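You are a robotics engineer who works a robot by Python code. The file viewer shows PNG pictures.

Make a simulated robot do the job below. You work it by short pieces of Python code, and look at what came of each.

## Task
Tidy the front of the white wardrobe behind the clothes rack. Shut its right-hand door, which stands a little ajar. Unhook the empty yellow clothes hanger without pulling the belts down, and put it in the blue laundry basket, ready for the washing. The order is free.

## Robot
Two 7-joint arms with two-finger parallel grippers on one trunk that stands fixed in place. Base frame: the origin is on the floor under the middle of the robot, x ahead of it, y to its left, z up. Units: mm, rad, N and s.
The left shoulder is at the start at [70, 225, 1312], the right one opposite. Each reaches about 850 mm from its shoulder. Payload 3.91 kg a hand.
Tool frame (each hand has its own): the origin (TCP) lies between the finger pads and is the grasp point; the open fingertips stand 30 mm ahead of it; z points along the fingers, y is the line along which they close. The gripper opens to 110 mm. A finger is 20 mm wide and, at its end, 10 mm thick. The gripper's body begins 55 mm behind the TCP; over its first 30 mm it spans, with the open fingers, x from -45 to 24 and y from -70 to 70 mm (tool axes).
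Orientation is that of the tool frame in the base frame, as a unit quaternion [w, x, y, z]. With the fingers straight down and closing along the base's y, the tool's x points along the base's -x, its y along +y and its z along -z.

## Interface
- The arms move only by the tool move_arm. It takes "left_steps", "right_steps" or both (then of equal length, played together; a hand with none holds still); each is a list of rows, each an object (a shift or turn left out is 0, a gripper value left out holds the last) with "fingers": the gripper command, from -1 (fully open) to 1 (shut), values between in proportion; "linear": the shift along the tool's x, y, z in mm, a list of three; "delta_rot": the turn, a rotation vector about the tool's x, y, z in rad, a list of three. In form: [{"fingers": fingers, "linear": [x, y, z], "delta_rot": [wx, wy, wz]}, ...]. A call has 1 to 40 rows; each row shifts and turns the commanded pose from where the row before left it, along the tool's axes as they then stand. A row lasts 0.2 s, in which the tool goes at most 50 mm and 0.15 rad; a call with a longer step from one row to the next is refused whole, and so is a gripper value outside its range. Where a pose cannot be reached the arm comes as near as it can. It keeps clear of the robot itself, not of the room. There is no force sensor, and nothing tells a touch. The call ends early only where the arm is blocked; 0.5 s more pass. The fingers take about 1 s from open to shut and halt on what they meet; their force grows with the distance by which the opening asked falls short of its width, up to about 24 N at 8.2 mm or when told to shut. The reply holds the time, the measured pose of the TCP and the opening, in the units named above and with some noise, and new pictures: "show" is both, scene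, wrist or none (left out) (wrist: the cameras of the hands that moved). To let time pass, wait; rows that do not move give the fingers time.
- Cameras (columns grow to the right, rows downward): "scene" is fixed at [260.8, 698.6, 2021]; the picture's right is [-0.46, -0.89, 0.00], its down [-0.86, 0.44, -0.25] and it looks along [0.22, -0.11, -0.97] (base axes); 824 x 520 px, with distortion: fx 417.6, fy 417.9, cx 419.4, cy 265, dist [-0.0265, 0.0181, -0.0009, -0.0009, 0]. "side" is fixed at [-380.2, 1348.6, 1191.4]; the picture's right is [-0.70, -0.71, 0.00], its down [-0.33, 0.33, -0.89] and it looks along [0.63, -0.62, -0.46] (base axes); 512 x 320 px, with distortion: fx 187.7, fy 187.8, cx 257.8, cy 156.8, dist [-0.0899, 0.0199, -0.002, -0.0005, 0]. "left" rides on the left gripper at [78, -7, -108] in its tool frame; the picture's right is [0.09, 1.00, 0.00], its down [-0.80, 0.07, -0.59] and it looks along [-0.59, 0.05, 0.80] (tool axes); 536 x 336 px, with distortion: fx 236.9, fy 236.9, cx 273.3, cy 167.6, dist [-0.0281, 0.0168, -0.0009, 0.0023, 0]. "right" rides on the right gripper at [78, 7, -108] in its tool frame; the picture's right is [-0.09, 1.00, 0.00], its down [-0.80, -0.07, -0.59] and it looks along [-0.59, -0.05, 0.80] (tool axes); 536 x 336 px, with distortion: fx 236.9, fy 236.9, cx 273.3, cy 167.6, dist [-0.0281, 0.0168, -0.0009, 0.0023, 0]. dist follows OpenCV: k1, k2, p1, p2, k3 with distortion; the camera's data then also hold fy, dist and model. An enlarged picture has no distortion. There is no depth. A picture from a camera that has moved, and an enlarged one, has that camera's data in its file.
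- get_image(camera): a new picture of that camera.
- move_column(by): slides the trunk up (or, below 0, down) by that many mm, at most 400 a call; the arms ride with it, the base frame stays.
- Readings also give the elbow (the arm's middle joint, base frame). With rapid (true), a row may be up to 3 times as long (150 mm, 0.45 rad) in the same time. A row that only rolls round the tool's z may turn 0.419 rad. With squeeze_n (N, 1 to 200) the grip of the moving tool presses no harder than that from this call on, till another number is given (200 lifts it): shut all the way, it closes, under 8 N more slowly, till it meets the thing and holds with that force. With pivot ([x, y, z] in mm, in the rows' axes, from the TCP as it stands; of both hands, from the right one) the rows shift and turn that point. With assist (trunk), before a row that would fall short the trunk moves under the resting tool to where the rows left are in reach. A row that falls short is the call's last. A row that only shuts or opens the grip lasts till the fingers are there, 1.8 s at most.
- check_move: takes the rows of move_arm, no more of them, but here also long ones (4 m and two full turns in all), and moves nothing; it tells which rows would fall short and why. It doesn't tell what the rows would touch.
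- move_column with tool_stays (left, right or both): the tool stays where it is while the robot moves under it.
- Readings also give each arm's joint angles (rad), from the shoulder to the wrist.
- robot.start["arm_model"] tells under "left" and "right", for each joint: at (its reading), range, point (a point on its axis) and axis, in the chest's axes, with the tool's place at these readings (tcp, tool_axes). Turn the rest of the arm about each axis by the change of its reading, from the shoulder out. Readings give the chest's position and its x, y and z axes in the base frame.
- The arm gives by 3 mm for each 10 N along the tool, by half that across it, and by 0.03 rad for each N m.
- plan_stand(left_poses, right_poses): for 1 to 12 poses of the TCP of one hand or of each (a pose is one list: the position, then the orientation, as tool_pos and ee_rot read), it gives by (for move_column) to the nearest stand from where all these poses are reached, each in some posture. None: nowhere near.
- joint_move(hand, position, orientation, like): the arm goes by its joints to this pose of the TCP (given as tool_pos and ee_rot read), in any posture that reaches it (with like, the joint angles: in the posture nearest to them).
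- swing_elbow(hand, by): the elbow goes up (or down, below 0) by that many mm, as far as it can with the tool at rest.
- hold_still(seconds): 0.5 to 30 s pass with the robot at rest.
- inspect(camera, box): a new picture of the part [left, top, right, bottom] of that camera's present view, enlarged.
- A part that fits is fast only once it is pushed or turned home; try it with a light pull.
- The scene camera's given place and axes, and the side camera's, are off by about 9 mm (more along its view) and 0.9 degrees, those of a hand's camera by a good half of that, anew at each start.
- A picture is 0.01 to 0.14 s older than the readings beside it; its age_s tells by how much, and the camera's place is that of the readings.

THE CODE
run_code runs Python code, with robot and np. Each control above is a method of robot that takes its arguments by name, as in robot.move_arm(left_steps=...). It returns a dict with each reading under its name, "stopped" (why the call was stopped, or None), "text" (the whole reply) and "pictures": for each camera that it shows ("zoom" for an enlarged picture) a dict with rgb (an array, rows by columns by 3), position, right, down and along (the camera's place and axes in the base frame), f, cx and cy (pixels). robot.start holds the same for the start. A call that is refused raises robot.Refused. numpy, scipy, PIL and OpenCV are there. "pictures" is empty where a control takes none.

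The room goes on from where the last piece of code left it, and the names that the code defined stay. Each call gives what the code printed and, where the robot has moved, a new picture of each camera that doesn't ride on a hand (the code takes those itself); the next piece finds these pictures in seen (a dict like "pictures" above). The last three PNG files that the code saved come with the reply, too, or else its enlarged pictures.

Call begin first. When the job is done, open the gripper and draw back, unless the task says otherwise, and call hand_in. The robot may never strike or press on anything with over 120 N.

Request:
begin()

```text
The code runs in /workdir/runs/start0.
clock: 0.0
left_tool_pos: [325.6, 452.6, 1262.9]
left_ee_rot: [0.0, 0.001, 1.0, 0.0]
left_gripper_width: 110.1
left_joint angles: [0.293, 2.464, -0.218, 1.997, -1.314, 0.836, 1.871]
left_elbow: [25.8, 415.3, 1537.8]
right_tool_pos: [442.5, -319.3, 1208.8]
right_ee_rot: [0.0, -0.001, 1.0, 0.0]
right_gripper_width: 110.0
right_joint angles: [-0.431, 2.292, 0.599, 1.887, -1.386, 0.62, 2.314]
right_elbow: [174.4, -440.7, 1493.0]
trunk travel left (down, up): [-807.0, 133.0]
chest position: [4.0, 1.0, 1311.3]
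chest axes: [[1.0, -0.0002, -0.0027], [0.0002, 1.0, -0.0003], [0.0027, 0.0003, 1.0]]
at 0 s; pictures: scene, side
```

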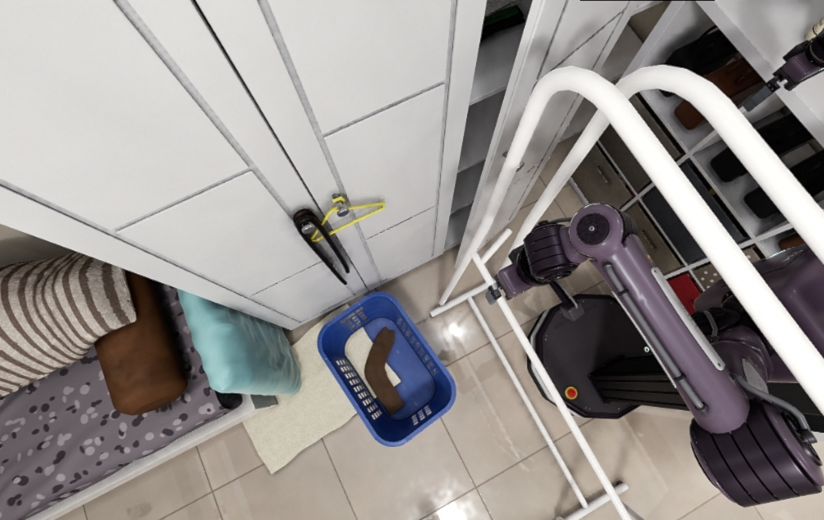

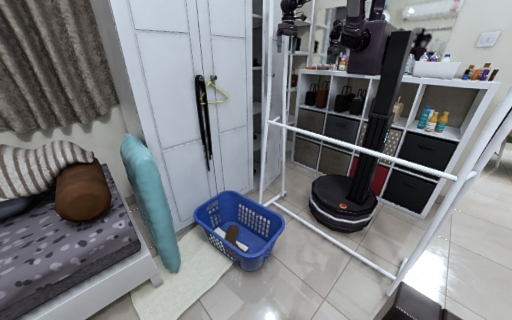

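```python
from PIL import Image
import json
print(robot.start.keys())
print(json.dumps(robot.start['arm_model'],default=str))
for k,v in robot.start['pictures'].items(): print(k,{a:b for a,b in v.items() if a!='rgb'})
def save(p,name,scale=1):
    im=Image.fromarray(np.asarray(p['rgb']).astype(np.uint8))
    if scale!=1: im=im.resize((int(im.width*scale),int(im.height*scale)),Image.LANCZOS)
    im.save(name)
L=robot.get_image(camera='left'); R=robot.get_image(camera='right')
print(L['text'])
save(L['pictures']['left'],'l.png',2); save(R['pictures']['right'],'r.png',2)
z=robot.inspect(camera='scene',box=[260,160,420,300]); save(z['pictures']['zoom'],'z.png')
print({a:b for a,b in z['pictures']['zoom'].items() if a!='rgb'})
```

```text
dict_keys(['stopped', 'text', 'clock', 'left_tool_pos', 'left_ee_rot', 'left_gripper_width', 'left_joint angles', 'left_elbow', 'right_tool_pos', 'right_ee_rot', 'right_gripper_width', 'right_joint angles', 'right_elbow', 'trunk travel left (down, up)', 'chest position', 'chest axes', 'pictures', 'arm_model'])
{"left": {"at": [0.29409, 2.46371, -0.21817, 1.99735, -1.31353, 0.83566, 1.87099], "range": [[-1.15192, 2.96706], [-0.40143, 2.56563], [-2.56563, 2.56563], [0.03491, 2.51327], [-1.46608, 1.46608], [-2.00713, 2.00713], [-3.00197, 3.00197]], "point": [[66.4, 154.6, 0.4], [66.4, 224.6, 0.4], [45.9, 281.0, 67.5], [17.6, 416.1, 227.1], [300.9, 398.7, 194.5], [317.6, 451.8, 144.2], [317.8, 451.8, 89.2]], "axis": [[0.0, -1.0, -0.0003], [0.9563, -0.0001, 0.2924], [0.2277, -0.627, -0.745], [-0.0279, 0.7606, -0.6486], [-0.1954, -0.6405, -0.7427], [-0.9552, 0.296, -0.004], [-0.0042, -0.0002, 1.0]], "slides": [false, false, false, false, false, false, false], "tcp": [318.4, 451.8, -45.8], "tool_axes": [[-1.0, 0.0004, -0.0042], [0.0004, 1.0, 0.0002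], [0.0042, 0.0002, -1.0]]}, "right": {"at": [-0.43092, 2.29127, 0.59812, 1.88688, -1.38492, 0.61977, 2.315], "range": [[-1.15192, 2.96706], [-0.40143, 2.56563], [-2.56563, 2.56563], [0.03491, 2.51327], [-1.46608, 1.46608], [-2.00713, 2.00713], [-3.00197, 3.00197]], "point": [[66.4, -155.4, 0.3], [66.4, -225.4, 0.3], [91.1, -293.1, 54.3], [167.1, -443.5, 181.1], [405.1, -288.2, 151.0], [434.9, -320.3, 90.1], [435.1, -320.2, 35.1]], "axis": [[0.0, -1.0, -0.0003], [-0.9097, -0.0001, 0.4152], [0.2739, -0.7517, 0.5999], [-0.2545, 0.5449, 0.7989], [0.5487, -0.599, 0.5833], [0.7356, 0.6774, 0.0036], [0.0047, 0.0003, -1.0]], "slides": [false, false, false, false, false, false, false], "tcp": [435.8, -320.2, -99.9], "tool_axes": [[-1.0, 0.0, -0.0047], [0.0, 1.0, 0.0003], [0.0047, 0.0003, -1.0]]}}
scene {'position': array([ 260.8,  698.6, 2021. ]), 'right': array([-0.4588, -0.8885,  0.    ]), 'down': array([-0.8607,  0.4444, -0.2484]), 'along': array([ 0.2207, -0.114 , -0.9687]), 'f': 417.6, 'cx': 419.4, 'cy': 265.0, 'fy': 417.9, 'dist': array([-0.0265,  0.0181, -0.0009, -0.0009,  0.    ]), 'model': 'radial', 'age_s': 0.038}
right {'position': array([ 364.8, -313. , 1318.9]), 'right': array([ 0.0876,  0.9962, -0.0013]), 'down': array([ 0.8009, -0.0696,  0.5948]), 'along': array([ 0.5924, -0.0532, -0.8039]), 'f': 236.9, 'cx': 273.3, 'cy': 167.6, 'fy': 236.9, 'dist': array([-0.0281,  0.0168, -0.0009,  0.0023,  0.    ]), 'model': 'radial', 'age_s': 0.04}
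left {'position': array([ 248.4,  446.7, 1372.5]), 'right': array([-8.690e-02,  9.962e-01,  5.000e-04]), 'down': array([0.8016, 0.0697, 0.5937]), 'along': array([ 0.5914,  0.052 , -0.8046]), 'f': 236.9, 'cx': 273.3, 'cy': 167.6, 'fy': 236.9, 'dist': array([-0.0281,  0.0168, -0.0009,  0.0023,  0.    ]), 'model': 'radial', 'age_s': 0.027}
side {'position': array([-380.2, 1348.6, 1191.4]), 'right': array([-0.7037, -0.7105,  0.    ]), 'down': array([-0.3303,  0.3272, -0.8853]), 'along': array([ 0.629 , -0.623 , -0.4649]), 'f': 187.7, 'cx': 257.8, 'cy': 156.8, 'fy': 187.8, 'dist': array([-0.0899,  0.0199, -0.002 , -0.0005,  0.    ]), 'model': 'radial', 'age_s': 0.039}
taken
{'position': array([ 260.8,  698.6, 2021. ]), 'right': array([-0.4588, -0.8885,  0.    ]), 'down': array([-0.8607,  0.4444, -0.2484]), 'along': array([ 0.2207, -0.114 , -0.9687]), 'f': 1539.2, 'cx': 705.3, 'cy': 387.6, 'age_s': 0.038}
at 0 s; pictures: l.png, r.png, z.png
```

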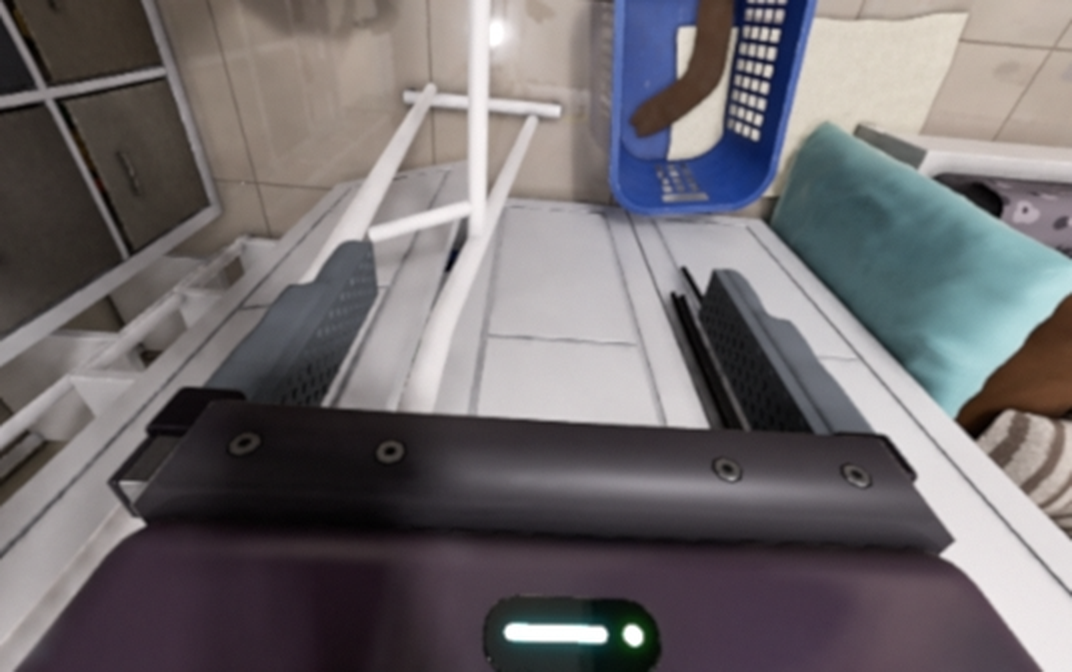

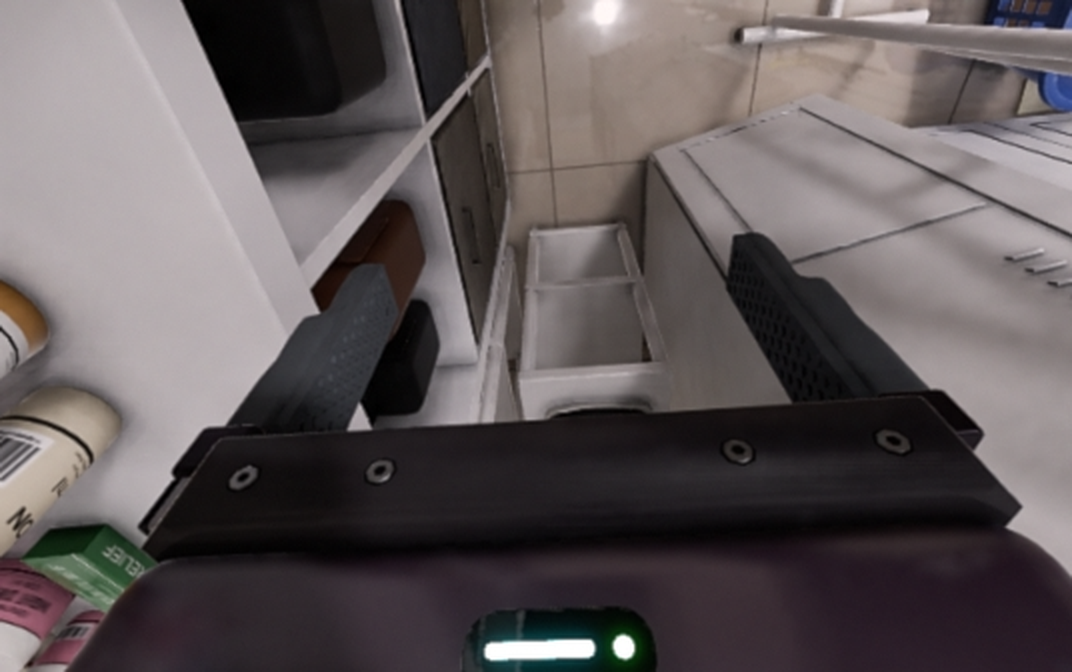

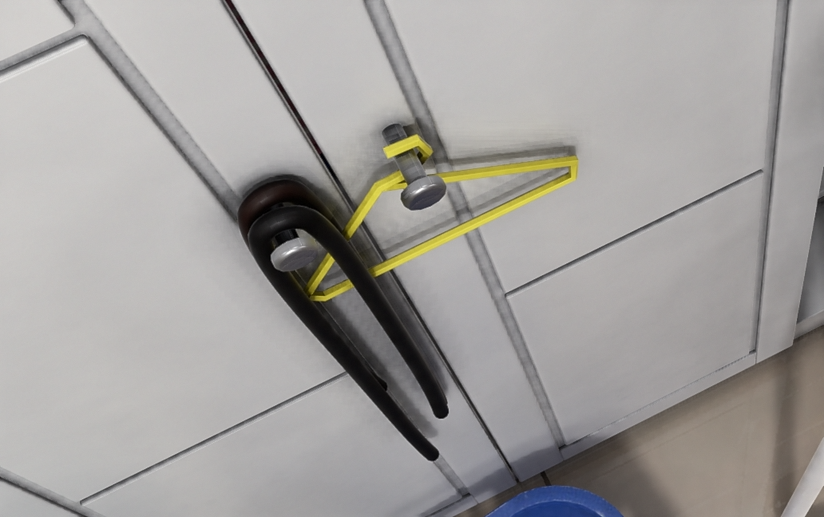

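```python
P={}
def zoom(cam,box,name):
    z=robot.inspect(camera=cam,box=box)['pictures']['zoom']; save(z,name+'.png'); P[name]=z; return z
zoom('side',[170,55,260,135],'s1')
zoom('side',[150,0,410,240],'s2')
zoom('scene',[400,0,720,330],'c1')
```

```text
at 0 s; pictures: s1.png, s2.png, c1.png
```

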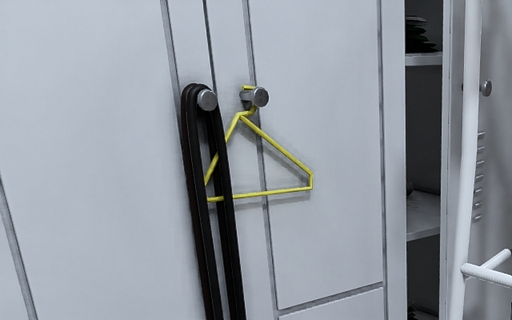

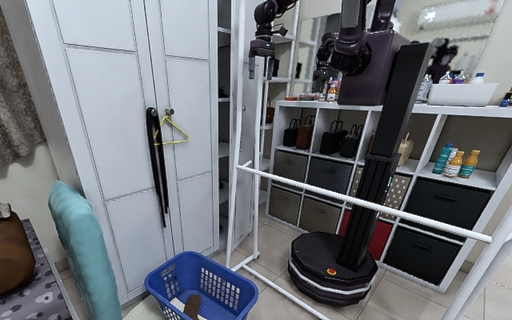

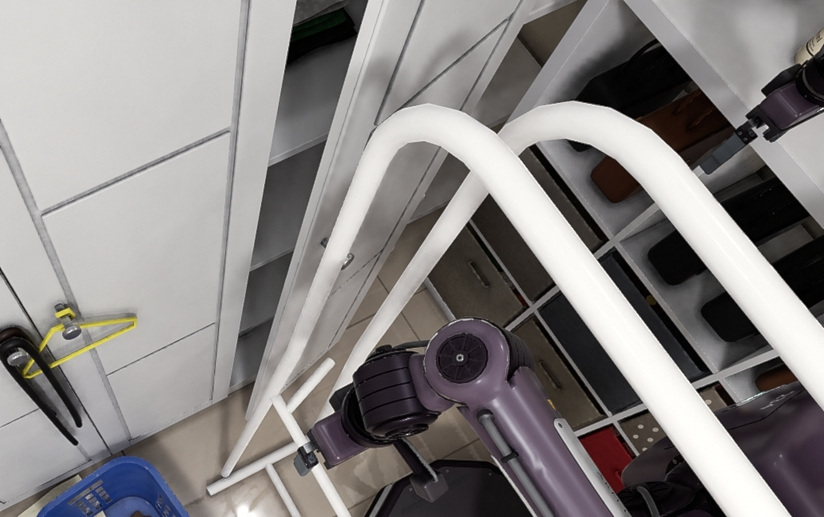

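```python
import cv2
from scipy.spatial.transform import Rotation as Rot
np.set_printoptions(precision=1,suppress=True)
def ray(p,u,v):
    if 'dist' in p and p.get('dist') is not None:
        K=np.array([[p['f'],0,p['cx']],[0,p.get('fy',p['f']),p['cy']],[0,0,1]])
        x,y=cv2.undistortPointsIter(np.array([[[u,v]]],float),K,np.array(p['dist']),None,None,(3,100,1e-9))[0,0]
    else: x,y=(u-p['cx'])/p['f'],(v-p['cy'])/p['f']
    d=x*np.array(p['right'])+y*np.array(p['down'])+np.array(p['along'])
    return np.array(p['position'],float),d/np.linalg.norm(d)
def proj(p,X):
    X=np.atleast_2d(X)-p['position']; c=np.stack([X@p['right'],X@p['down'],X@p['along']],1)
    K=np.array([[p['f'],0,p['cx']],[0,p.get('fy',p['f']),p['cy']],[0,0,1]])
    d=np.array(p['dist']) if p.get('dist') is not None else np.zeros(5)
    return cv2.projectPoints(c.astype(float),np.zeros(3),np.zeros(3),K,d)[0][:,0]
def tri(*obs):
    A=np.zeros((3,3));b=np.zeros(3);rs=[ray(*o) for o in obs]
    for o,d in rs:
        M=np.eye(3)-np.outer(d,d);A+=M;b+=M@o
    X=np.linalg.solve(A,b)
    return X,np.array([np.linalg.norm(np.cross(X-o,d)) for o,d in rs])
def onp(p,u,v,ax,val):
    o,d=ray(p,u,v); return o+d*(val-o[ax])/d[ax]
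S0=robot.start['pictures']['scene'];D0=robot.start['pictures']['side'];L0=L['pictures']['left'];R0=R['pictures']['right']
P['z']=z['pictures']['zoom']
print('hanger knob',tri((P['z'],423,192),(P['s1'],261,97)))
print('belt knob',tri((P['z'],293,254),(P['s1'],207,99)))
print('hanger R top',tri((P['z'],576,160),(P['s1'],311,174)))
print('hanger R bot',tri((P['z'],574,178),(P['s1'],311,188)))
print('hanger L bot',tri((P['z'],320,299),(P['s1'],207,200)))
print('hanger apex',tri((P['z'],385,183),(P['s1'],240,114)))
print('door knob',tri((P['c1'],347,261),(P['s1'],487,88)))
print('panel corner',tri((P['z'],506,293),(P['s1'],277,310)))
print('rack joint',tri((P['c1'],276,398),(P['s2'],238,167),(L0,478/2,222/2)))
print('rack joint2',tri((P['c1'],331,361),(P['s2'],251,163),(L0,372/2,232/2)))
for n,(u,v) in dict(foot1=(432,314),wardL=(292,329),wardM=(382,287),wardR=(441,256),footb=(626,486),footc=(560,520),doorb=(458,270)).items(): print(n,onp(S0,u,v,2,20 if 'foot' in n else 0))
for n,(u,v) in dict(foot1=(560,110),foot2=(405,97),doorfree=(468,160),doorhinge=(335,185),wardl=(760,222),wr=(505,198)).items(): print('L',n,onp(L0,u/2,v/2,2,20 if 'foot' in n else 0))
for n,(u,v) in dict(foot2=(740,36),foot1=(928,17),doorfree=(820,95),doorhinge=(650,153),wr=(905,127)).items(): print('R',n,onp(R0,u/2,v/2,2,20 if 'foot' in n else 0))
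zoom('side',[180,170,310,290],'s3');zoom('scene',[290,270,490,460],'c2');zoom('side',[230,0,350,130],'s4')
```

```text
hanger knob (array([ 664.5,  685.5, 1097.3]), array([7.1, 7.1]))
belt knob (array([ 664.4,  777. , 1099.6]), array([5.5, 5.5]))
hanger R top (array([696.3, 575.4, 962.7]), array([5.1, 5.1]))
hanger R bot (array([693.3, 580.3, 939.7]), array([5.4, 5.4]))
hanger L bot (array([689.3, 786.7, 950.3]), array([5.7, 5.7]))
hanger apex (array([ 694.3,  706.2, 1071.6]), array([5.4, 5.4]))
door knob (array([ 576.3,  250.8, 1091.6]), array([7.4, 7.4]))
panel corner (array([711.5, 661. , 725.9]), array([2.5, 2.5]))
rack joint (array([494.8, 381.8, 791.2]), array([6.7, 7.1, 6.5]))
rack joint2 (array([516. , 241.6, 784.1]), array([ 9.3, 10.8, 13.2]))
foot1 [473.1 520.7  20. ]
wardL [ 719.9 1152.1    0. ]
wardM [706.4 675.9   0. ]
wardR [712.9 342.9   0. ]
footb [-592.2  115.5   20. ]
footc [-571.6  444.5   20. ]
doorb [610.1 301.7   0. ]
L foot1 [505.  504.5  20. ]
L foot2 [507.2  98.9  20. ]
L doorfree [661.2 258.9   0. ]
L doorhinge [ 765.3 -132.5    0. ]
L wardl [ 770.6 1150.     0. ]
L wr [763.3 367.9   0. ]
R foot2 [495.6 125.7  20. ]
R foot1 [497.2 546.   20. ]
R doorfree [644.1 353.5   0. ]
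R doorhinge [751.1 -68.9  -0. ]
R wr [741.5 594.8  -0. ]
at 0 s; pictures: s3.png, c2.png, s4.png
```

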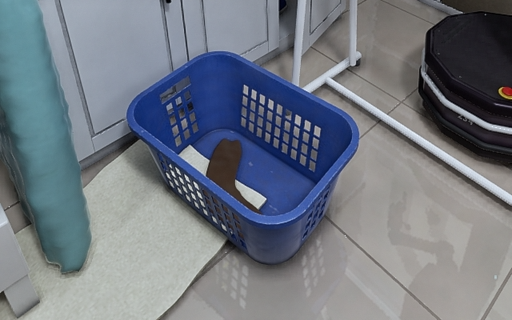

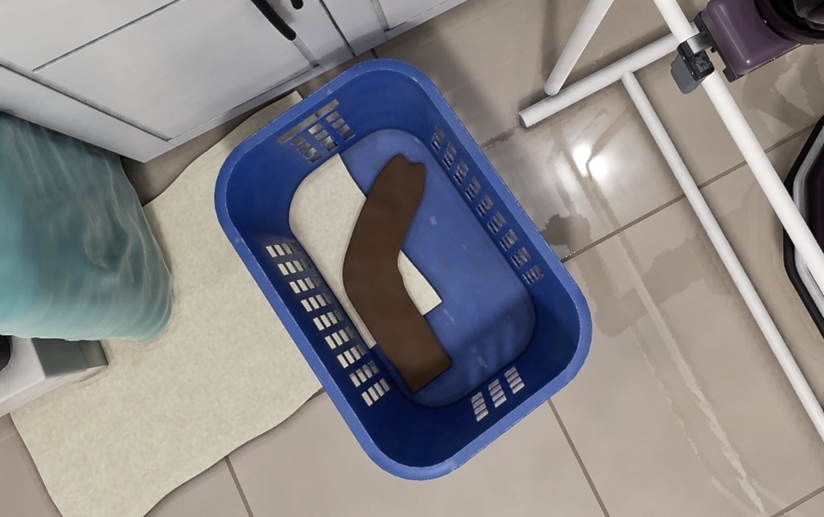

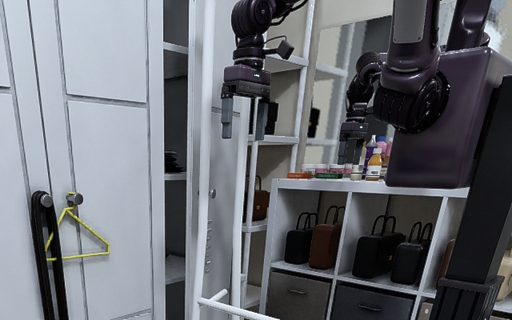

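```python
for uv in [(228,472),(275,398),(300,335),(325,265),(350,205),(378,150),(400,125),(430,118)]:
    print('upL',uv,onp(P['c1'],*uv,0,495), onp(P['c1'],*uv,0,480))
for uv in [(345,385),(380,325),(430,250),(480,180),(520,135),(550,118)]:
    print('upR',uv,onp(P['c1'],*uv,0,495), onp(P['c1'],*uv,0,480))
for uv in [(205,298),(203,200),(207,100),(210,5)]: print('sideL',onp(P['s4'],*uv,0,495))
for uv in [(235,300),(238,200),(241,120)]: print('sideR',onp(P['s4'],*uv,0,495))
for uv in [(470,140),(560,250),(660,380),(760,510)]: print('topL',uv,onp(P['c1'],*uv,1,382),onp(P['c1'],*uv,1,400))
for uv in [(620,135),(700,220),(820,365)]: print('topR',uv,onp(P['c1'],*uv,1,242),onp(P['c1'],*uv,1,260))
for uv in [(500,300),(560,405),(620,510)]: print('mid',uv,onp(S0,*uv,2,790))
for uv in [(280,125),(350,147),(450,177)]: print('mid side',uv,onp(D0,*uv,2,790))
# basket
print(tri((P['c2'],385,62),(P['s3'],215,53)))
print(tri((P['c2'],218,195),(P['s3'],130,110)))
print(tri((P['c2'],415,475),(P['s3'],275,222)))
print(tri((P['c2'],590,320),(P['s3'],357,135)))
print(tri((P['c2'],413,392),(P['s3'],255,212)))
print(tri((P['c2'],402,154),(P['s3'],226,139)))
zoom('side',[380,60,512,320],'s5');zoom('scene',[560,180,824,520],'c3')
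```

```text
upL (228, 472) [495.  449.5  64.4] [480.  465.5 189.7]
upL (275, 398) [495.  390.8 792.6] [480.  410.6 871.3]
upL (300, 335) [ 495.   399.5 1139.7] [ 480.   418.6 1196.2]
upL (325, 265) [ 495.   409.5 1363.2] [ 480.   428.  1405.3]
upL (350, 205) [ 495.   410.1 1482.4] [ 480.   428.6 1516.9]
upL (378, 150) [ 495.   404.5 1558.8] [ 480.   423.4 1588.4]
upL (400, 125) [ 495.   391.7 1581.5] [ 480.   411.3 1609.6]
upL (430, 118) [ 495.   359.3 1571.1] [ 480.   381.  1599.9]
upR (345, 385) [495.  163.1 538.5] [480.  197.4 633.4]
upR (380, 325) [495.  204.4 959. ] [ 480.   236.1 1027. ]
upR (430, 250) [ 495.   217.8 1235.9] [ 480.   248.6 1286.1]
upR (480, 180) [ 495.   219.  1392.7] [ 480.   249.7 1433. ]
upR (520, 135) [ 495.   205.1 1458.9] [ 480.   236.7 1494.9]
upR (550, 118) [ 495.   172.7 1465.2] [ 480.   206.4 1500.8]
sideL [495.  354.9 795.5]
sideL [ 495.   376.7 1085. ]
sideL [ 495.   371.5 1323.2]
sideL [ 495.   370.2 1512.7]
sideR [495.  197.9 755.3]
sideR [ 495.   215.7 1075.7]
sideR [ 495.   224.7 1286. ]
topL (470, 140) [ 440.1  382.  1621.6] [ 429.9  400.  1644.3]
topL (560, 250) [ 337.9  382.  1629.6] [ 333.5  400.  1651.8]
topL (660, 380) [ 234.5  382.  1633.4] [ 236.   400.  1655.4]
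topL (760, 510) [ 143.1  382.  1636.8] [ 149.8  400.  1658.6]
topR (620, 135) [ 408.2  242.  1580.6] [ 402.4  260.  1598. ]
topR (700, 220) [ 318.4  242.  1588.8] [ 316.1  260.  1605.8]
topR (820, 365) [ 189.4  242.  1591.5] [ 192.2  260.  1608.4]
mid (500, 300) [335.1 389.5 790. ]
mid (560, 405) [ -2.6 388.3 790. ]
mid (620, 510) [-305.3  387.1  790. ]
mid side (280, 125) [387.4 375.2 790. ]
mid side (350, 147) [-99.  391.3 790. ]
mid side (450, 177) [-518.9  380.3  790. ]
(array([624. , 694. , 270.3]), array([5.3, 5.3]))
(array([ 554.2, 1009.9,  297.8]), array([0.2, 0.2]))
(array([ 71.4, 931.5, 268.9]), array([10., 10.]))
(array([131.7, 593.1, 214.9]), array([2.2, 2.2]))
(array([171.5, 898.3, 165. ]), array([14.8, 14.8]))
(array([519.8, 744.3,  12.3]), array([0.9, 0.9]))
at 0 s; pictures: s5.png, c3.png
```

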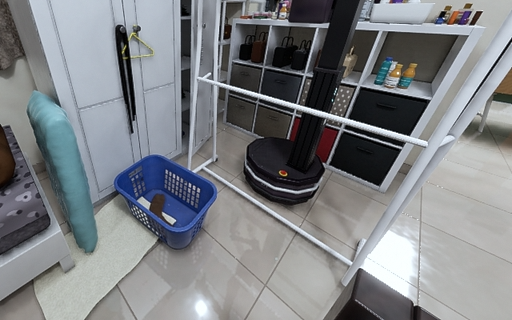

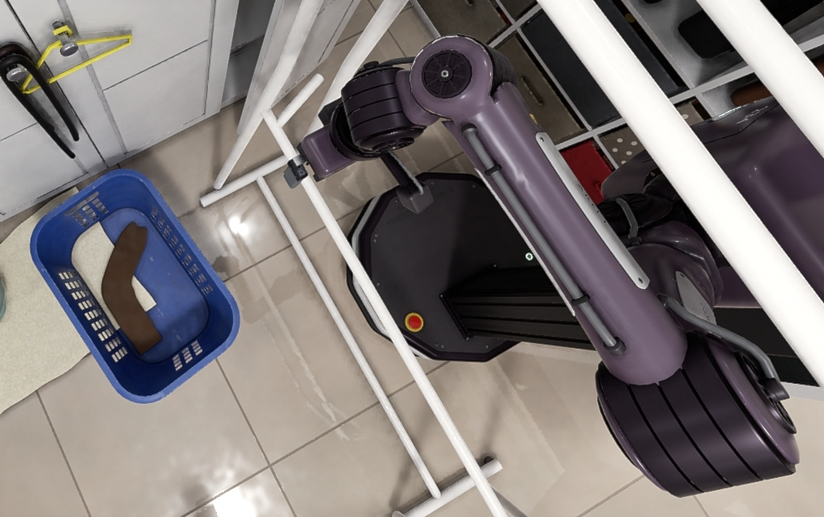

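```python
for z_ in (1080,1120,1160):
    print(z_,[onp(R0,u/2,v/2,2,z_) for u,v in [(185,0),(305,285),(110,0),(290,300)]])
print('shelf bottom',[onp(R0,u/2,v/2,2,0) for u,v in [(482,0),(510,200)]])
print('scene shelf',[onp(S0,u,v,2,1120) for u,v in [(700,5),(760,80),(820,150)]])
AM=robot.start['arm_model']
def fk(hand,q,chest=None):
    m=AM[hand]; R=np.eye(3); t=np.zeros(3); pts=[];axs=[]
    for i in range(7):
        p=np.array(m['point'][i]);a=np.array(m['axis'][i]);a=a/np.linalg.norm(a)
        pts.append(R@p+t);axs.append(R@a)
        Ri=Rot.from_rotvec(a*(q[i]-m['at'][i])).as_matrix()
        t=R@(p-Ri@p)+t; R=R@Ri
    tcp=R@np.array(m['tcp'])+t; T=R@np.array(m['tool_axes']).T
    c=np.array([4,1,1311.3]) if chest is None else np.array(chest)
    return tcp+c,T,np.array(pts)+c,np.array(axs)
for h in('left','right'):
    print(fk(h,robot.start[h+'_joint angles'])[:3])
zoom('scene',[640,0,824,200],'c4');zoom('side',[290,10,380,100],'s6')
```

```text
1080 [array([ 355.3, -463.9, 1080. ]), array([ 492.1, -467. , 1080. ]), array([ 353. , -494.8, 1080. ]), array([ 501.4, -480.2, 1080. ])]
1120 [array([ 356.9, -438.6, 1120. ]), array([ 470.8, -441.3, 1120. ]), array([ 355. , -464.4, 1120. ]), array([ 478.5, -452.2, 1120. ])]
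1160 [array([ 358.5, -413.4, 1160. ]), array([ 449.5, -415.5, 1160. ]), array([ 357. , -433.9, 1160. ]), array([ 455.6, -424.2, 1160. ])]
shelf bottom [array([ 374. , -465.3,    0. ]), array([ 847.8, -462.8,    0. ])]
scene shelf [array([ 758.6, -405.7, 1120. ]), array([ 498.7, -399.1, 1120. ]), array([ 275.1, -401.1, 1120. ])]
(array([ 322.3,  452.8, 1265.4]), array([[-1., -0.,  0.],
       [-0.,  1.,  0.],
       [-0.,  0., -1.]]), array([[  70.4,  155.6, 1311.7],
       [  70.4,  225.6, 1311.7],
       [  50. ,  282. , 1378.8],
       [  21.8,  417. , 1538.5],
       [ 305.1,  399.7, 1505.7],
       [ 321.7,  452.8, 1455.4],
       [ 321.9,  452.8, 1400.4]]))
(array([ 439.7, -319.1, 1211.6]), array([[-1., -0.,  0.],
       [-0.,  1., -0.],
       [-0., -0., -1.]]), array([[  70.4, -154.4, 1311.6],
       [  70.4, -224.4, 1311.6],
       [  95.1, -292.1, 1365.6],
       [ 171.2, -442.3, 1492.6],
       [ 409. , -286.8, 1462.5],
       [ 438.8, -319. , 1401.6],
       [ 439. , -318.9, 1346.6]]))
at 0 s; pictures: c4.png, s6.png
```

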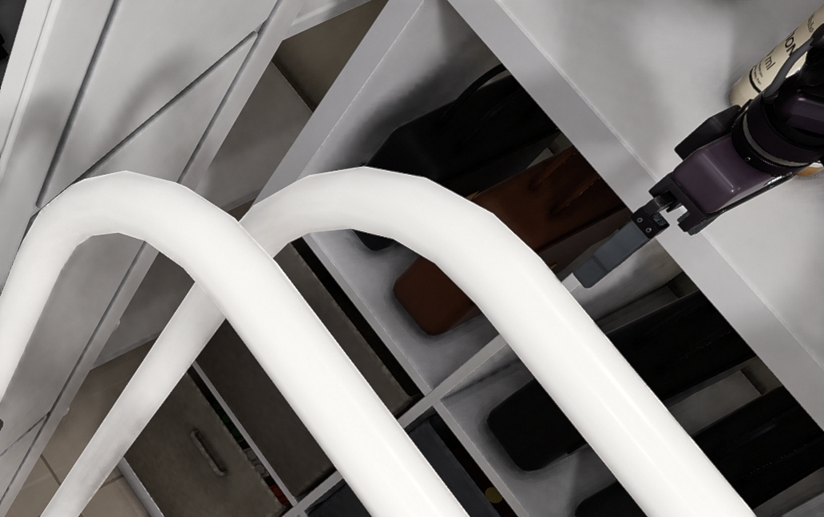

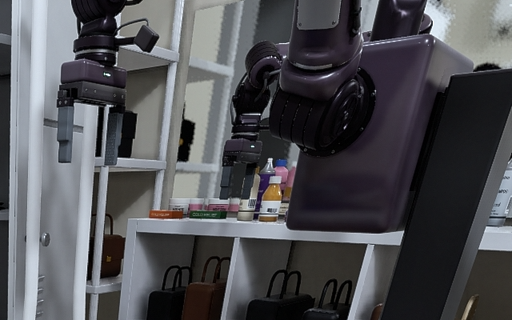

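```python
ST={}
def upd(r):
    for k,v in r.items():
        if k not in('pictures','text'): ST[k]=v
    return r
upd(robot.start)
def q2R(q): return Rot.from_quat([q[1],q[2],q[3],q[0]]).as_matrix()
def R2q(R):
    x,y,z,w=Rot.from_matrix(R).as_quat(); return [float(w),float(x),float(y),float(z)]
def pose(h): return np.array(ST[h+'_tool_pos'],float),q2R(ST[h+'_ee_rot'])
def frame(z,x):
    z=np.array(z,float);z/=np.linalg.norm(z);x=np.array(x,float);x-=z*(x@z);x/=np.linalg.norm(x)
    return np.stack([x,np.cross(z,x),z],1)
def rows(p0,R0_,p1,R1,step=30,rs=0.12,fingers=None):
    p1=np.array(p1,float);rv=Rot.from_matrix(R0_.T@R1).as_rotvec()
    n=max(1,int(np.ceil(np.linalg.norm(p1-p0)/step)),int(np.ceil(np.linalg.norm(rv)/rs)))
    out=[];Rc=R0_.copy()
    for i in range(n):
        d={'linear':[float(a) for a in Rc.T@(p1-p0)/n],'delta_rot':[float(a) for a in rv/n]}
        if fingers is not None:d['fingers']=fingers
        out.append(d);Rc=Rc@Rot.from_rotvec(rv/n).as_matrix()
    return out
def rep(h):
    p,R=pose(h)
    print(h,'pos',p,'z',np.round(R[:,2],2).tolist(),'x',np.round(R[:,0],2).tolist(),'w',ST[h+'_gripper_width'],'\n  elbow',ST[h+'_elbow'],'q',np.round(ST[h+'_joint angles'],2).tolist(),'chest',ST['chest position'],'stopped',ST['stopped'])
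def path(h,wps,step=30,rs=0.12,fingers=None):
    p,R=pose(h);out=[]
    for p1,R1 in wps:
        R1=R if R1 is None else R1; p1=p if p1 is None else np.array(p1,float)
        out+=rows(p,R,p1,R1,step,rs,fingers);p,R=p1,R1
    return out
def chk(h,wps,**k):
    r=robot.check_move(**{h+'_steps':path(h,wps,**k)});print(r['text']);return r
def go(h,p1,R1=None,step=30,rs=0.12,fingers=None,**k):
    rw=path(h,[(p1,R1)],step,rs,fingers)
    for i in range(0,len(rw),40):
        r=upd(robot.move_arm(**{h+'_steps':rw[i:i+40]},**k))
        if r['stopped']:break
    rep(h);return r
def shot(cam,name,scale=2):
    p=robot.get_image(camera=cam)['pictures'][cam];P[name]=p;save(p,name+'.png',scale);return p
r=upd(robot.move_column(by=-80));print(r['text'])
Ra=frame([1,0.3,-0.3],[0,0,-1])
r=chk('right',[([420,-200,1200],None),([450,-100,1200],Ra)],step=50,rs=0.15)
print({k:v for k,v in r.items() if k!='text'})
```

```text
clock: 1.5
left_tool_pos: [325.0, 453.2, 1184.2]
left_ee_rot: [0.0, 0.001, 1.0, 0.0]
left_gripper_width: 110.1
left_joint angles: [0.291, 2.466, -0.218, 1.995, -1.312, 0.838, 1.869]
left_elbow: [21.6, 417.5, 1456.7]
right_tool_pos: [442.8, -319.2, 1129.5]
right_ee_rot: [-0.001, -0.001, 1.0, -0.001]
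right_gripper_width: 110.0
right_joint angles: [-0.431, 2.292, 0.599, 1.887, -1.386, 0.621, 2.314]
right_elbow: [172.5, -444.1, 1413.2]
trunk travel left (down, up): [-727.0, 213.0]
chest position: [2.6, 0.1, 1231.8]
chest axes: [[1.0, 0.0, -0.0026], [0.0, 1.0, -0.0003], [0.0026, 0.0003, 1.0]]
right hand would fall short: row 11, 12 (row 11: joint 1, 4, 5 at its end (1 is at the shoulder); short by 9.0 mm and 0.122 rad; the last pose is in reach with the trunk moved by -100.0 mm; with assist the robot looks for a place from which the rows are in reach)
{'stopped': None, 'right hand would fall short': 'row 11, 12 (row 11: joint 1, 4, 5 at its end (1 is at the shoulder); short by 9.0 mm and 0.122 rad; the last pose is in reach with the trunk moved by -100.0 mm; with assist the robot looks for a place from which the rows are in reach)', 'pictures': {}}
at 2 s; pictures: scene, side
```

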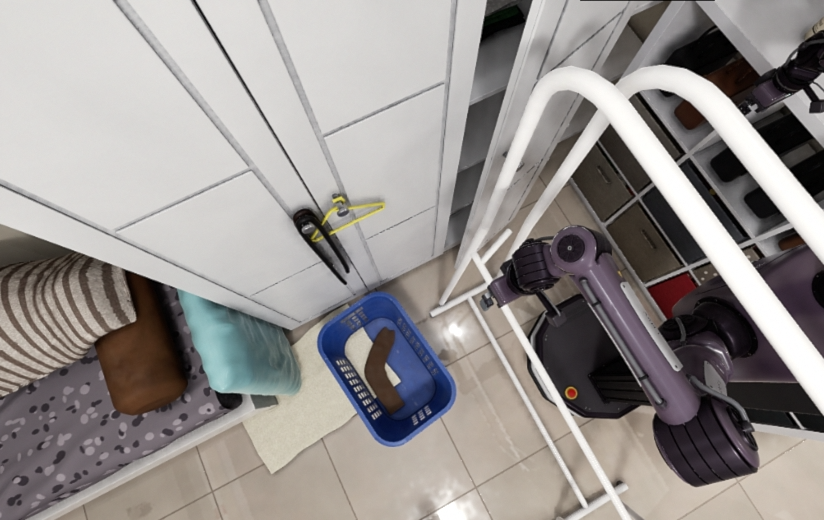

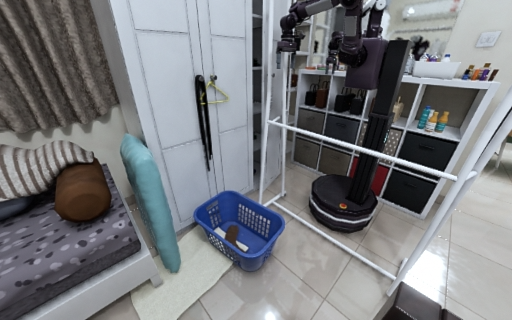

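```python
from scipy.optimize import least_squares
def ik(h,p,R,q0,chest,w=0.5):
    rg=np.array(AM[h]['range']);lo=rg[:,0]+0.02;hi=rg[:,1]-0.02
    q0=np.clip(q0,lo+1e-4,hi-1e-4)
    def f(q):
        t,T,_,_=fk(h,q,chest)
        return np.r_[t-p,300*Rot.from_matrix(T@R.T).as_rotvec(),w*(q-q0)]
    s=least_squares(f,q0,bounds=(lo,hi),max_nfev=60)
    return s.x,np.linalg.norm(s.fun[:6])
RACK=[([495,385,790],[495,385,1560]),([495,385,1560],[430,385,1630]),([430,385,1630],[-560,385,1630]),
([495,235,790],[495,235,1560]),([495,235,1560],[430,235,1620]),([430,235,1620],[-560,235,1620]),
([495,385,790],[-570,385,790]),([495,385,790],[495,235,790]),([495,385,790],[490,490,50]),([495,235,790],[495,140,50])]
def segd(P_,a,b):
    a=np.array(a,float);b=np.array(b,float);t=np.clip((P_-a)@(b-a)/((b-a)@(b-a)),0,1)
    return np.linalg.norm(P_-a-t[:,None]*(b-a),axis=1)
def spheres(h,q,chest):
    t,T,pts,_=fk(h,q,chest);S=[];N=[]
    for a,b,r,n in[(pts[1],pts[3],60,'upper'),(pts[3],pts[4],48,'fore'),(pts[4],pts[5],48,'wr'),(pts[5],t-T[:,2]*100,45,'hand')]:
        for s in np.linspace(0,1,7):S.append(np.r_[a+(b-a)*s,r]);N.append(n)
    S.append(np.r_[pts[3],75]);N.append('elbow')
    for l,r,n in[([0,45,-75],35,'body'),([0,-45,-75],35,'body'),([85,0,-115],30,'cam')]:
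        S.append(np.r_[t+T@l,r]);N.append(n)
    return np.array(S),N
def clear(h,q,chest):
    S,N=spheres(h,q,chest);o={}
    d=np.min([segd(S[:,:3],a,b) for a,b in RACK],0)-S[:,3]-16;o['rack']=(int(d.min()),N[d.argmin()])
    d=715-S[:,0]-S[:,3];o['ward']=(int(d.min()),N[d.argmin()])
    d=np.hypot(np.maximum(S[:,1]+430,0),np.maximum(S[:,2]-1120,0))-S[:,3];o['shelf']=(int(d.min()),N[d.argmin()])
    return o
def sols(h,p,R,chest,n=25,seed=0):
    rng=np.random.default_rng(seed);rg=np.array(AM[h]['range']);out=[]
    for i in range(n):
        q0=np.array(ST[h+'_joint angles']) if i==0 else rng.uniform(rg[:,0],rg[:,1])
        q,e=ik(h,np.array(p,float),R,q0,chest)
        if e<2:
            out.append(q);print(np.round(q,2).tolist(),'el',fk(h,q,chest)[2][3],clear(h,q,chest))
    return out
ch=ST['chest position']
for xx in ([0,0,-1],[0,0,1],[0,-1,0]):
    print(xx);sols('right',[520,0,1200],frame([1,0.35,-0.2],xx),ch,10)
```

```text
[0, 0, -1]
[-1.06, 2.55, 1.3, 2.24, -0.83, -0.97, 2.66] el [ 297.7 -377.8 1354. ] {'rack': (173, 'body'), 'ward': (214, 'body'), 'shelf': (155, 'upper')}
[1.17, 0.65, -1.04, 2.25, -0.73, -1.18, 1.84] el [ 303.2 -392.3 1144.7] {'rack': (173, 'body'), 'ward': (214, 'body'), 'shelf': (-29, 'elbow')}
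[-1.06, 2.55, 1.3, 2.24, -0.83, -0.97, 2.66] el [ 297.6 -377.8 1354. ] {'rack': (173, 'body'), 'ward': (214, 'body'), 'shelf': (155, 'upper')}
[0.82, 0.54, -0.84, 2.27, -0.29, -1.24, 1.17] el [ 272.1 -366.4 1061.1] {'rack': (173, 'body'), 'ward': (214, 'body'), 'shelf': (-11, 'elbow')}
[2.78, 0.04, -2.44, 2.26, -0.5, -0.77, -2.98] el [ 188.7 -224.1 1507.9] {'rack': (173, 'body'), 'ward': (214, 'body'), 'shelf': (173, 'upper')}
[2.78, 0.04, -2.44, 2.26, -0.5, -0.77, -2.98] el [ 188.7 -224.1 1507.9] {'rack': (173, 'body'), 'ward': (214, 'body'), 'shelf': (173, 'upper')}
[0, 0, 1]
[0.48, 0.14, -0.79, 2.25, 0.7, -1.19, 2.98] el [ 220.1 -252.2  973.6] {'rack': (173, 'body'), 'ward': (214, 'body'), 'shelf': (102, 'elbow')}
[0.73, 0.49, -0.82, 2.27, -0.09, -1.24, -2.23] el [ 261.5 -353.3 1039.9] {'rack': (173, 'body'), 'ward': (214, 'body'), 'shelf': (1, 'elbow')}
[0.48, 0.14, -0.79, 2.25, 0.7, -1.19, 2.98] el [ 220.1 -252.2  973.6] {'rack': (173, 'body'), 'ward': (214, 'body'), 'shelf': (102, 'elbow')}
[1.44, 0.68, -1.25, 2.24, -0.84, -1.12, -1.0] el [ 312.8 -399.3 1205.8] {'rack': (173, 'body'), 'ward': (214, 'body'), 'shelf': (16, 'elbow')}
[0.89, 0.57, -0.86, 2.26, -0.43, -1.23, -1.79] el [ 280.4 -374.2 1078.8] {'rack': (173, 'body'), 'ward': (214, 'body'), 'shelf': (-19, 'elbow')}
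[0.84, 0.55, -0.84, 2.26, -0.34, -1.23, -1.92] el [ 274.7 -368.9 1066.3] {'rack': (173, 'body'), 'ward': (214, 'body'), 'shelf': (-13, 'elbow')}
[1.48, 0.68, -1.29, 2.24, -0.85, -1.11, -0.96] el [ 313.4 -399.7 1215.9] {'rack': (173, 'body'), 'ward': (214, 'body'), 'shelf': (25, 'elbow')}
[0, -1, 0]
[-1.06, 2.55, 1.3, 2.24, -0.83, -0.97, 1.16] el [ 297.5 -377.8 1354.3] {'rack': (210, 'body'), 'ward': (220, 'body'), 'shelf': (155, 'upper')}
[0.44, 0.06, -0.77, 2.24, 0.76, -1.17, -1.8] el [ 210.3 -230.1  966.8] {'rack': (210, 'body'), 'ward': (220, 'body'), 'shelf': (124, 'elbow')}
[-1.06, 2.55, 1.3, 2.24, -0.83, -0.97, 1.16] el [ 297.5 -377.8 1354.3] {'rack': (210, 'body'), 'ward': (220, 'body'), 'shelf': (155, 'upper')}
[1.11, 0.63, -0.99, 2.25, -0.69, -1.19, 0.25] el [ 299.6 -389.6 1130.9] {'rack': (210, 'body'), 'ward': (220, 'body'), 'shelf': (-33, 'elbow')}
[-1.13, 2.52, 1.37, 2.24, -0.84, -0.99, 1.1] el [ 301.8 -383.6 1337.6] {'rack': (210, 'body'), 'ward': (220, 'body'), 'shelf': (147, 'upper')}
[0.56, 0.28, -0.82, 2.26, 0.5, -1.22, -1.35] el [ 235.7 -293.5  991.4] {'rack': (210, 'body'), 'ward': (220, 'body'), 'shelf': (61, 'elbow')}
[1.16, 0.64, -1.02, 2.25, -0.72, -1.18, 0.31] el [ 302.4 -391.8 1141.5] {'rack': (210, 'body'), 'ward': (220, 'body'), 'shelf': (-31, 'elbow')}
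at 2 s; pictures: none, as the robot has not moved
```

```python
def sim(h,wps,chest=None,verbose=True):
    chest=ST['chest position'] if chest is None else chest
    p,R=pose(h);q=np.array(ST[h+'_joint angles']);worst={}
    for p1,R1 in wps:
        R1=R if R1 is None else R1;p1=p if p1 is None else np.array(p1,float)
        rv=Rot.from_matrix(R.T@R1).as_rotvec();n=max(1,int(max(np.linalg.norm(p1-p)/40,np.linalg.norm(rv)/.15)));em=0
        for s in np.linspace(0,1,n+1)[1:]:
            q,e=ik(h,p+(p1-p)*s,R@Rot.from_rotvec(rv*s).as_matrix(),q,chest,w=2);em=max(em,e)
            for k,v in clear(h,q,chest).items():
                if k not in worst or v[0]<worst[k][0]:worst[k]=v
        p,R=p1,R1
        if verbose:print('  sim',p1,'err %.1f'%em,np.round(q,2).tolist(),'el',fk(h,q,chest)[2][3],worst)
    return q
Ra=frame([0.7,0.25,-0.65],[0,0,-1])
w=[([490,-130,1150],Ra)]
sim('right',w);r=chk('right',w)
if 'short' not in r['text']:
    go('right',*w[0],fingers=-1);shot('right','r1')
```

```text
sim [ 490. -130. 1150.] err 0.0 [-0.53, 2.27, 0.84, 2.34, -0.8, -0.2, 2.62] el [ 183.7 -446.2 1400.7] {'rack': (298, 'body'), 'ward': (228, 'body'), 'shelf': (93, 'body')}
every row is in reach
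right pos [ 493.1 -130.1 1150.1] z [0.71, 0.25, -0.66] x [-0.62, -0.22, -0.75] w 110.0 
  elbow [176.6, -447.2, 1406.9] q [-0.49, 2.28, 0.8, 2.35, -0.78, -0.2, 2.63] chest [3.8, 1.1, 1231.3] stopped None
at 4 s; pictures: scene, side, r1.png
```

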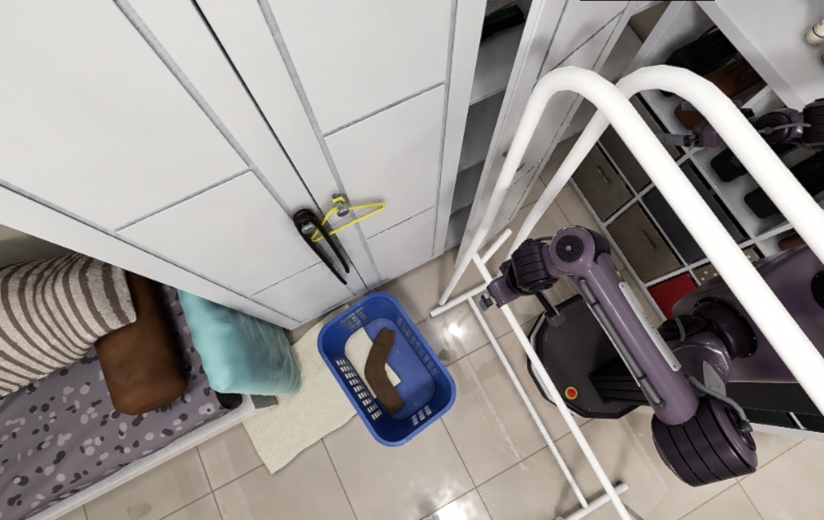

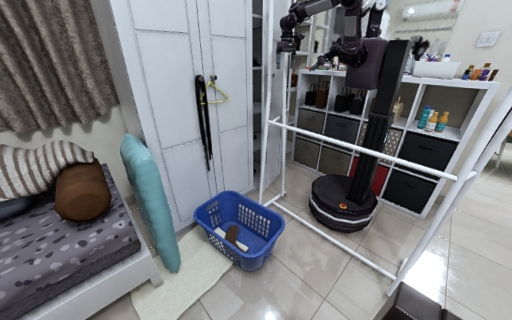

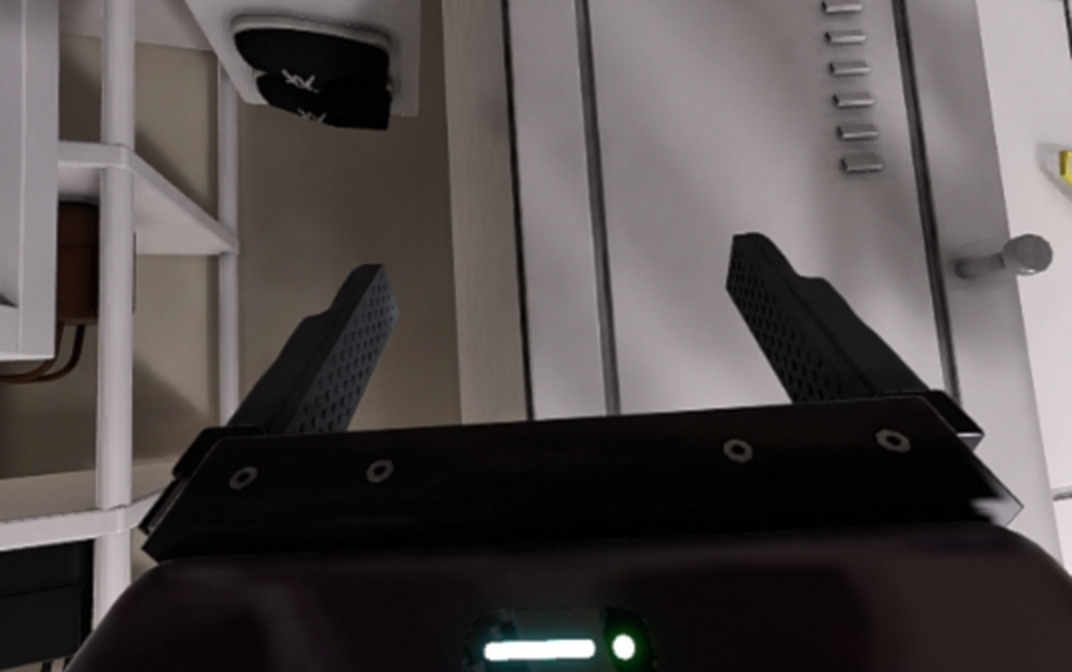

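```python
Rb=frame([0.68,0.35,-0.65],[0,0,-1])
w=[([490,20,1130],Rb)]
sim('right',w);r=chk('right',w)
if 'short' not in r['text']:
    go('right',*w[0],fingers=-1);shot('right','r2')
```

```text
sim [ 490.   20. 1130.] err 14.2 [-1.13, 2.55, 1.43, 2.17, -1.03, -0.41, 2.64] el [ 305.9 -376.4 1339.8] {'rack': (177, 'body'), 'ward': (219, 'body'), 'shelf': (150, 'upper')}
right hand would fall short: row 6 (row 6: joint 1, 2 at its end (1 is at the shoulder); short by 17.0 mm and 0.017 rad; another posture of the arm reaches the last pose; with assist the robot looks for a place from which the rows are in reach)
at 4 s; pictures: scene, side
```

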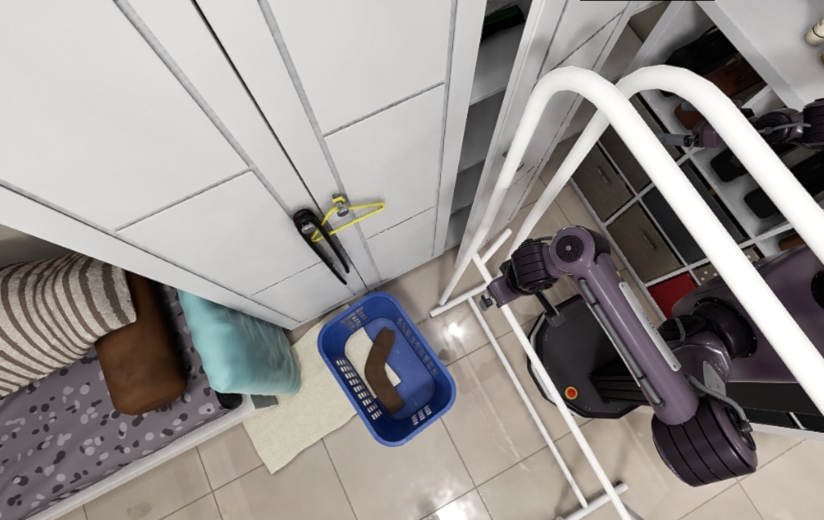

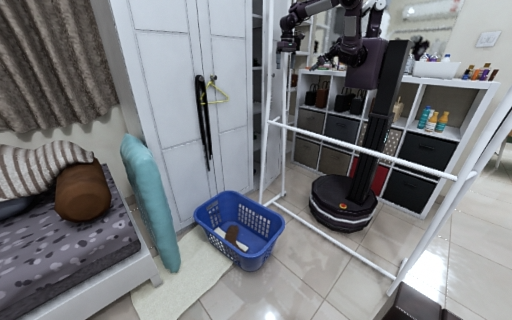

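```python
Rb=frame([0.66,0.42,-0.62],[0,0,-1])
w=[([515,5,1130],Rb)]
sim('right',w);r=chk('right',w)
if 'short' not in r['text']:
    go('right',*w[0],fingers=-1);shot('right','r2')
```

```text
sim [ 515.    5. 1130.] err 0.0 [-0.95, 2.55, 1.17, 2.12, -0.75, -0.33, 2.51] el [ 285.2 -377.6 1375.4] {'rack': (179, 'body'), 'ward': (190, 'body'), 'shelf': (162, 'upper')}
every row is in reach
right pos [ 510.7    5.5 1131.8] z [0.66, 0.42, -0.62] x [-0.52, -0.34, -0.79] w 110.0 
  elbow [276.8, -376.4, 1388.9] q [-0.89, 2.56, 1.12, 2.15, -0.72, -0.32, 2.55] chest [4.1, 1.6, 1231.5] stopped None
at 6 s; pictures: scene, side, r2.png
```

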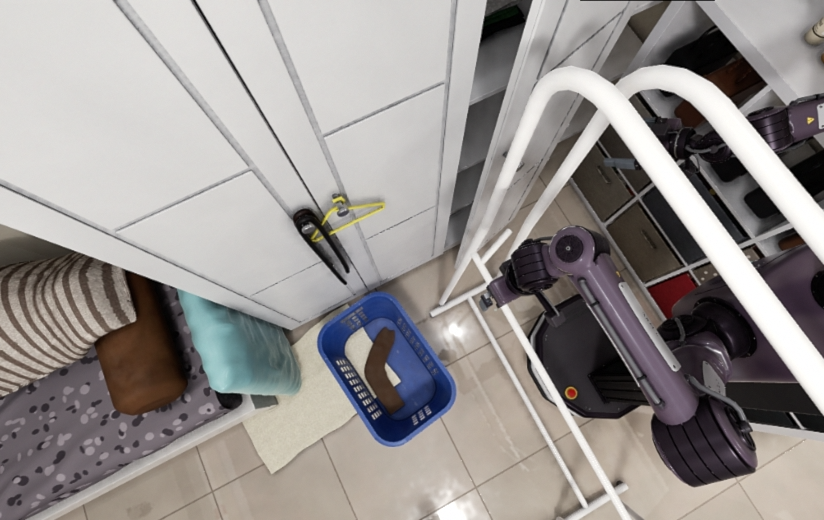

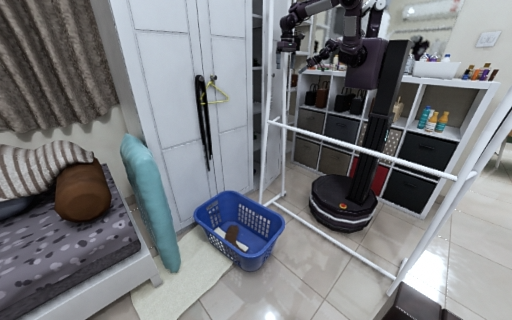

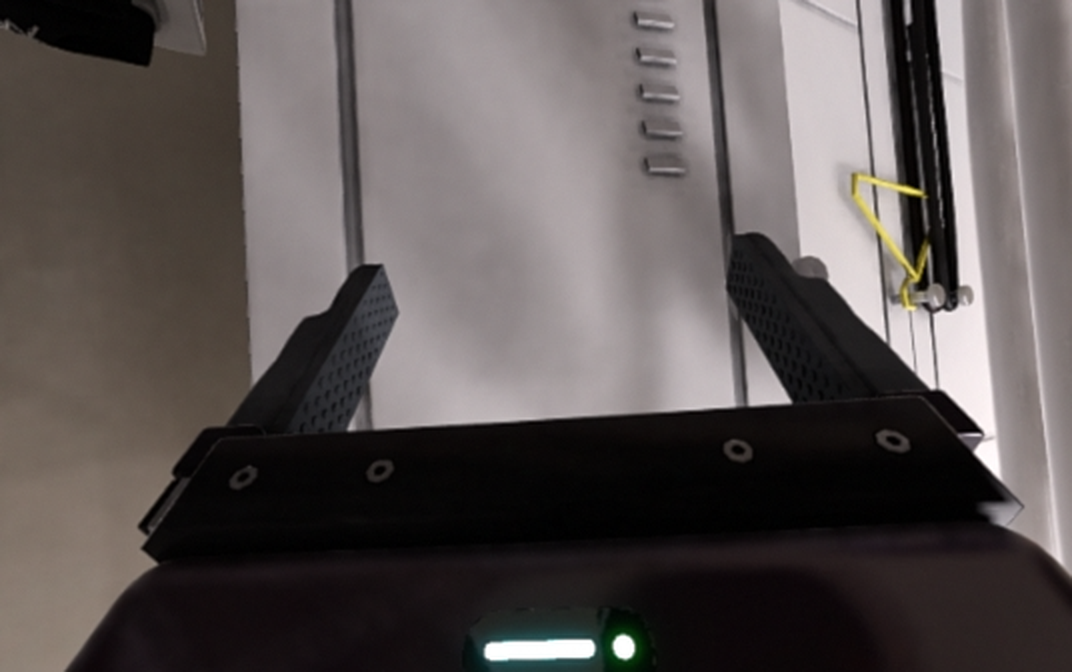

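```python
def o2(n,u,v): return (P[n],(u-0.5)/2,(v-0.5)/2)
def vline(*obs):
    A=np.zeros((2,2));b=np.zeros(2)
    for o in obs:
        p,d=ray(*o);d=d[:2]/np.linalg.norm(d[:2]);M=np.eye(2)-np.outer(d,d);A+=M;b+=M@p[:2]
    return np.linalg.solve(A,b)
print('bar',tri(o2('r1',861,164),o2('r2',664,166)))
print('knob',tri(o2('r1',1028,255),o2('r2',809,273)),tri(o2('r1',1028,255),o2('r2',809,273),(P['c1'],347,261),(P['s1'],487,88)))
print('hinge edge',vline(o2('r1',520,200),o2('r2',243,200)))
print('groove1',vline(o2('r1',597,200),o2('r2',352,200)))
print('groove2',vline(o2('r1',925,200),o2('r2',725,200)))
print('free',vline(o2('r1',1001,200),o2('r2',796,200)))
print('hknob',tri(o2('r2',935,295),(P['z'],423,192),(P['s1'],261,97)))
print('hknob base',tri(o2('r2',897,297),(P['z'],393,133),(P['s1'],245,95)))
print('bknob',tri(o2('r2',964,295),(P['z'],293,254),(P['s1'],207,99)))
print('hR',tri(o2('r2',856,176),(P['z'],574,178),(P['s1'],311,188)))
```

```text
bar (array([ 653.8,  199.9, 1005. ]), array([0.3, 0.3]))
knob (array([ 605.2,  294.3, 1094.1]), array([1.6, 1.6])) (array([ 578.3,  250.5, 1096.7]), array([ 6.4,  2. ,  7.5, 10. ]))
hinge edge [729.2 -75.9]
groove1 [712.4 -15.2]
groove2 [646.1 256.1]
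free [657.3 370.1]
hknob (array([ 669. ,  683.4, 1097.5]), array([5. , 7.8, 7.9]))
hknob base (array([ 714. ,  683.9, 1096.4]), array([3. , 7.6, 7.5]))
bknob (array([ 669.8,  774.9, 1098.5]), array([5. , 7. , 6.2]))
hR (array([698. , 578.2, 941.2]), array([7.2, 6.5, 7.3]))
at 6 s; pictures: none, as the robot has not moved
```

```python
Rp=frame([0.9,0.33,-0.28],[0,0,-1])
def tip2tcp(t,R): return np.array(t,float)-30*R[:,2]
w=[(tip2tcp([620,130,1170],Rp),Rp),(tip2tcp([725,135,1170],Rp),Rp)]
sim('right',w);r=chk('right',w)
if 'short' not in r['text']:
    upd(robot.move_arm(right_steps=[{'fingers':1}]))
    go('right',*w[0],step=20);shot('right','r3')
zoom('scene',[400,0,720,330],'c1b')
```

```text
sim [ 593.   120.1 1178.4] err 97.3 [-1.13, 2.55, 1.25, 2.03, -0.43, -0.71, 2.28] el [ 307.3 -376.6 1336.7] {'rack': (141, 'body'), 'ward': (148, 'body'), 'shelf': (148, 'elbow')}
  sim [ 698.   125.1 1178.4] err 135.2 [-1.13, 2.55, 1.18, 1.83, -0.29, -0.52, 2.16] el [ 307.6 -377.  1335.4] {'rack': (141, 'body'), 'ward': (81, 'body'), 'shelf': (146, 'elbow')}
right hand would fall short: row 2, 3, 4, 5, 6, 7, 8, 9 (row 2: joint 1, 2 at its end (1 is at the shoulder); short by 31.0 mm and 0.087 rad; another posture of the arm reaches the last pose; with assist the robot looks for a place from which the rows are in reach)
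at 6 s; pictures: scene, side, c1b.png
```

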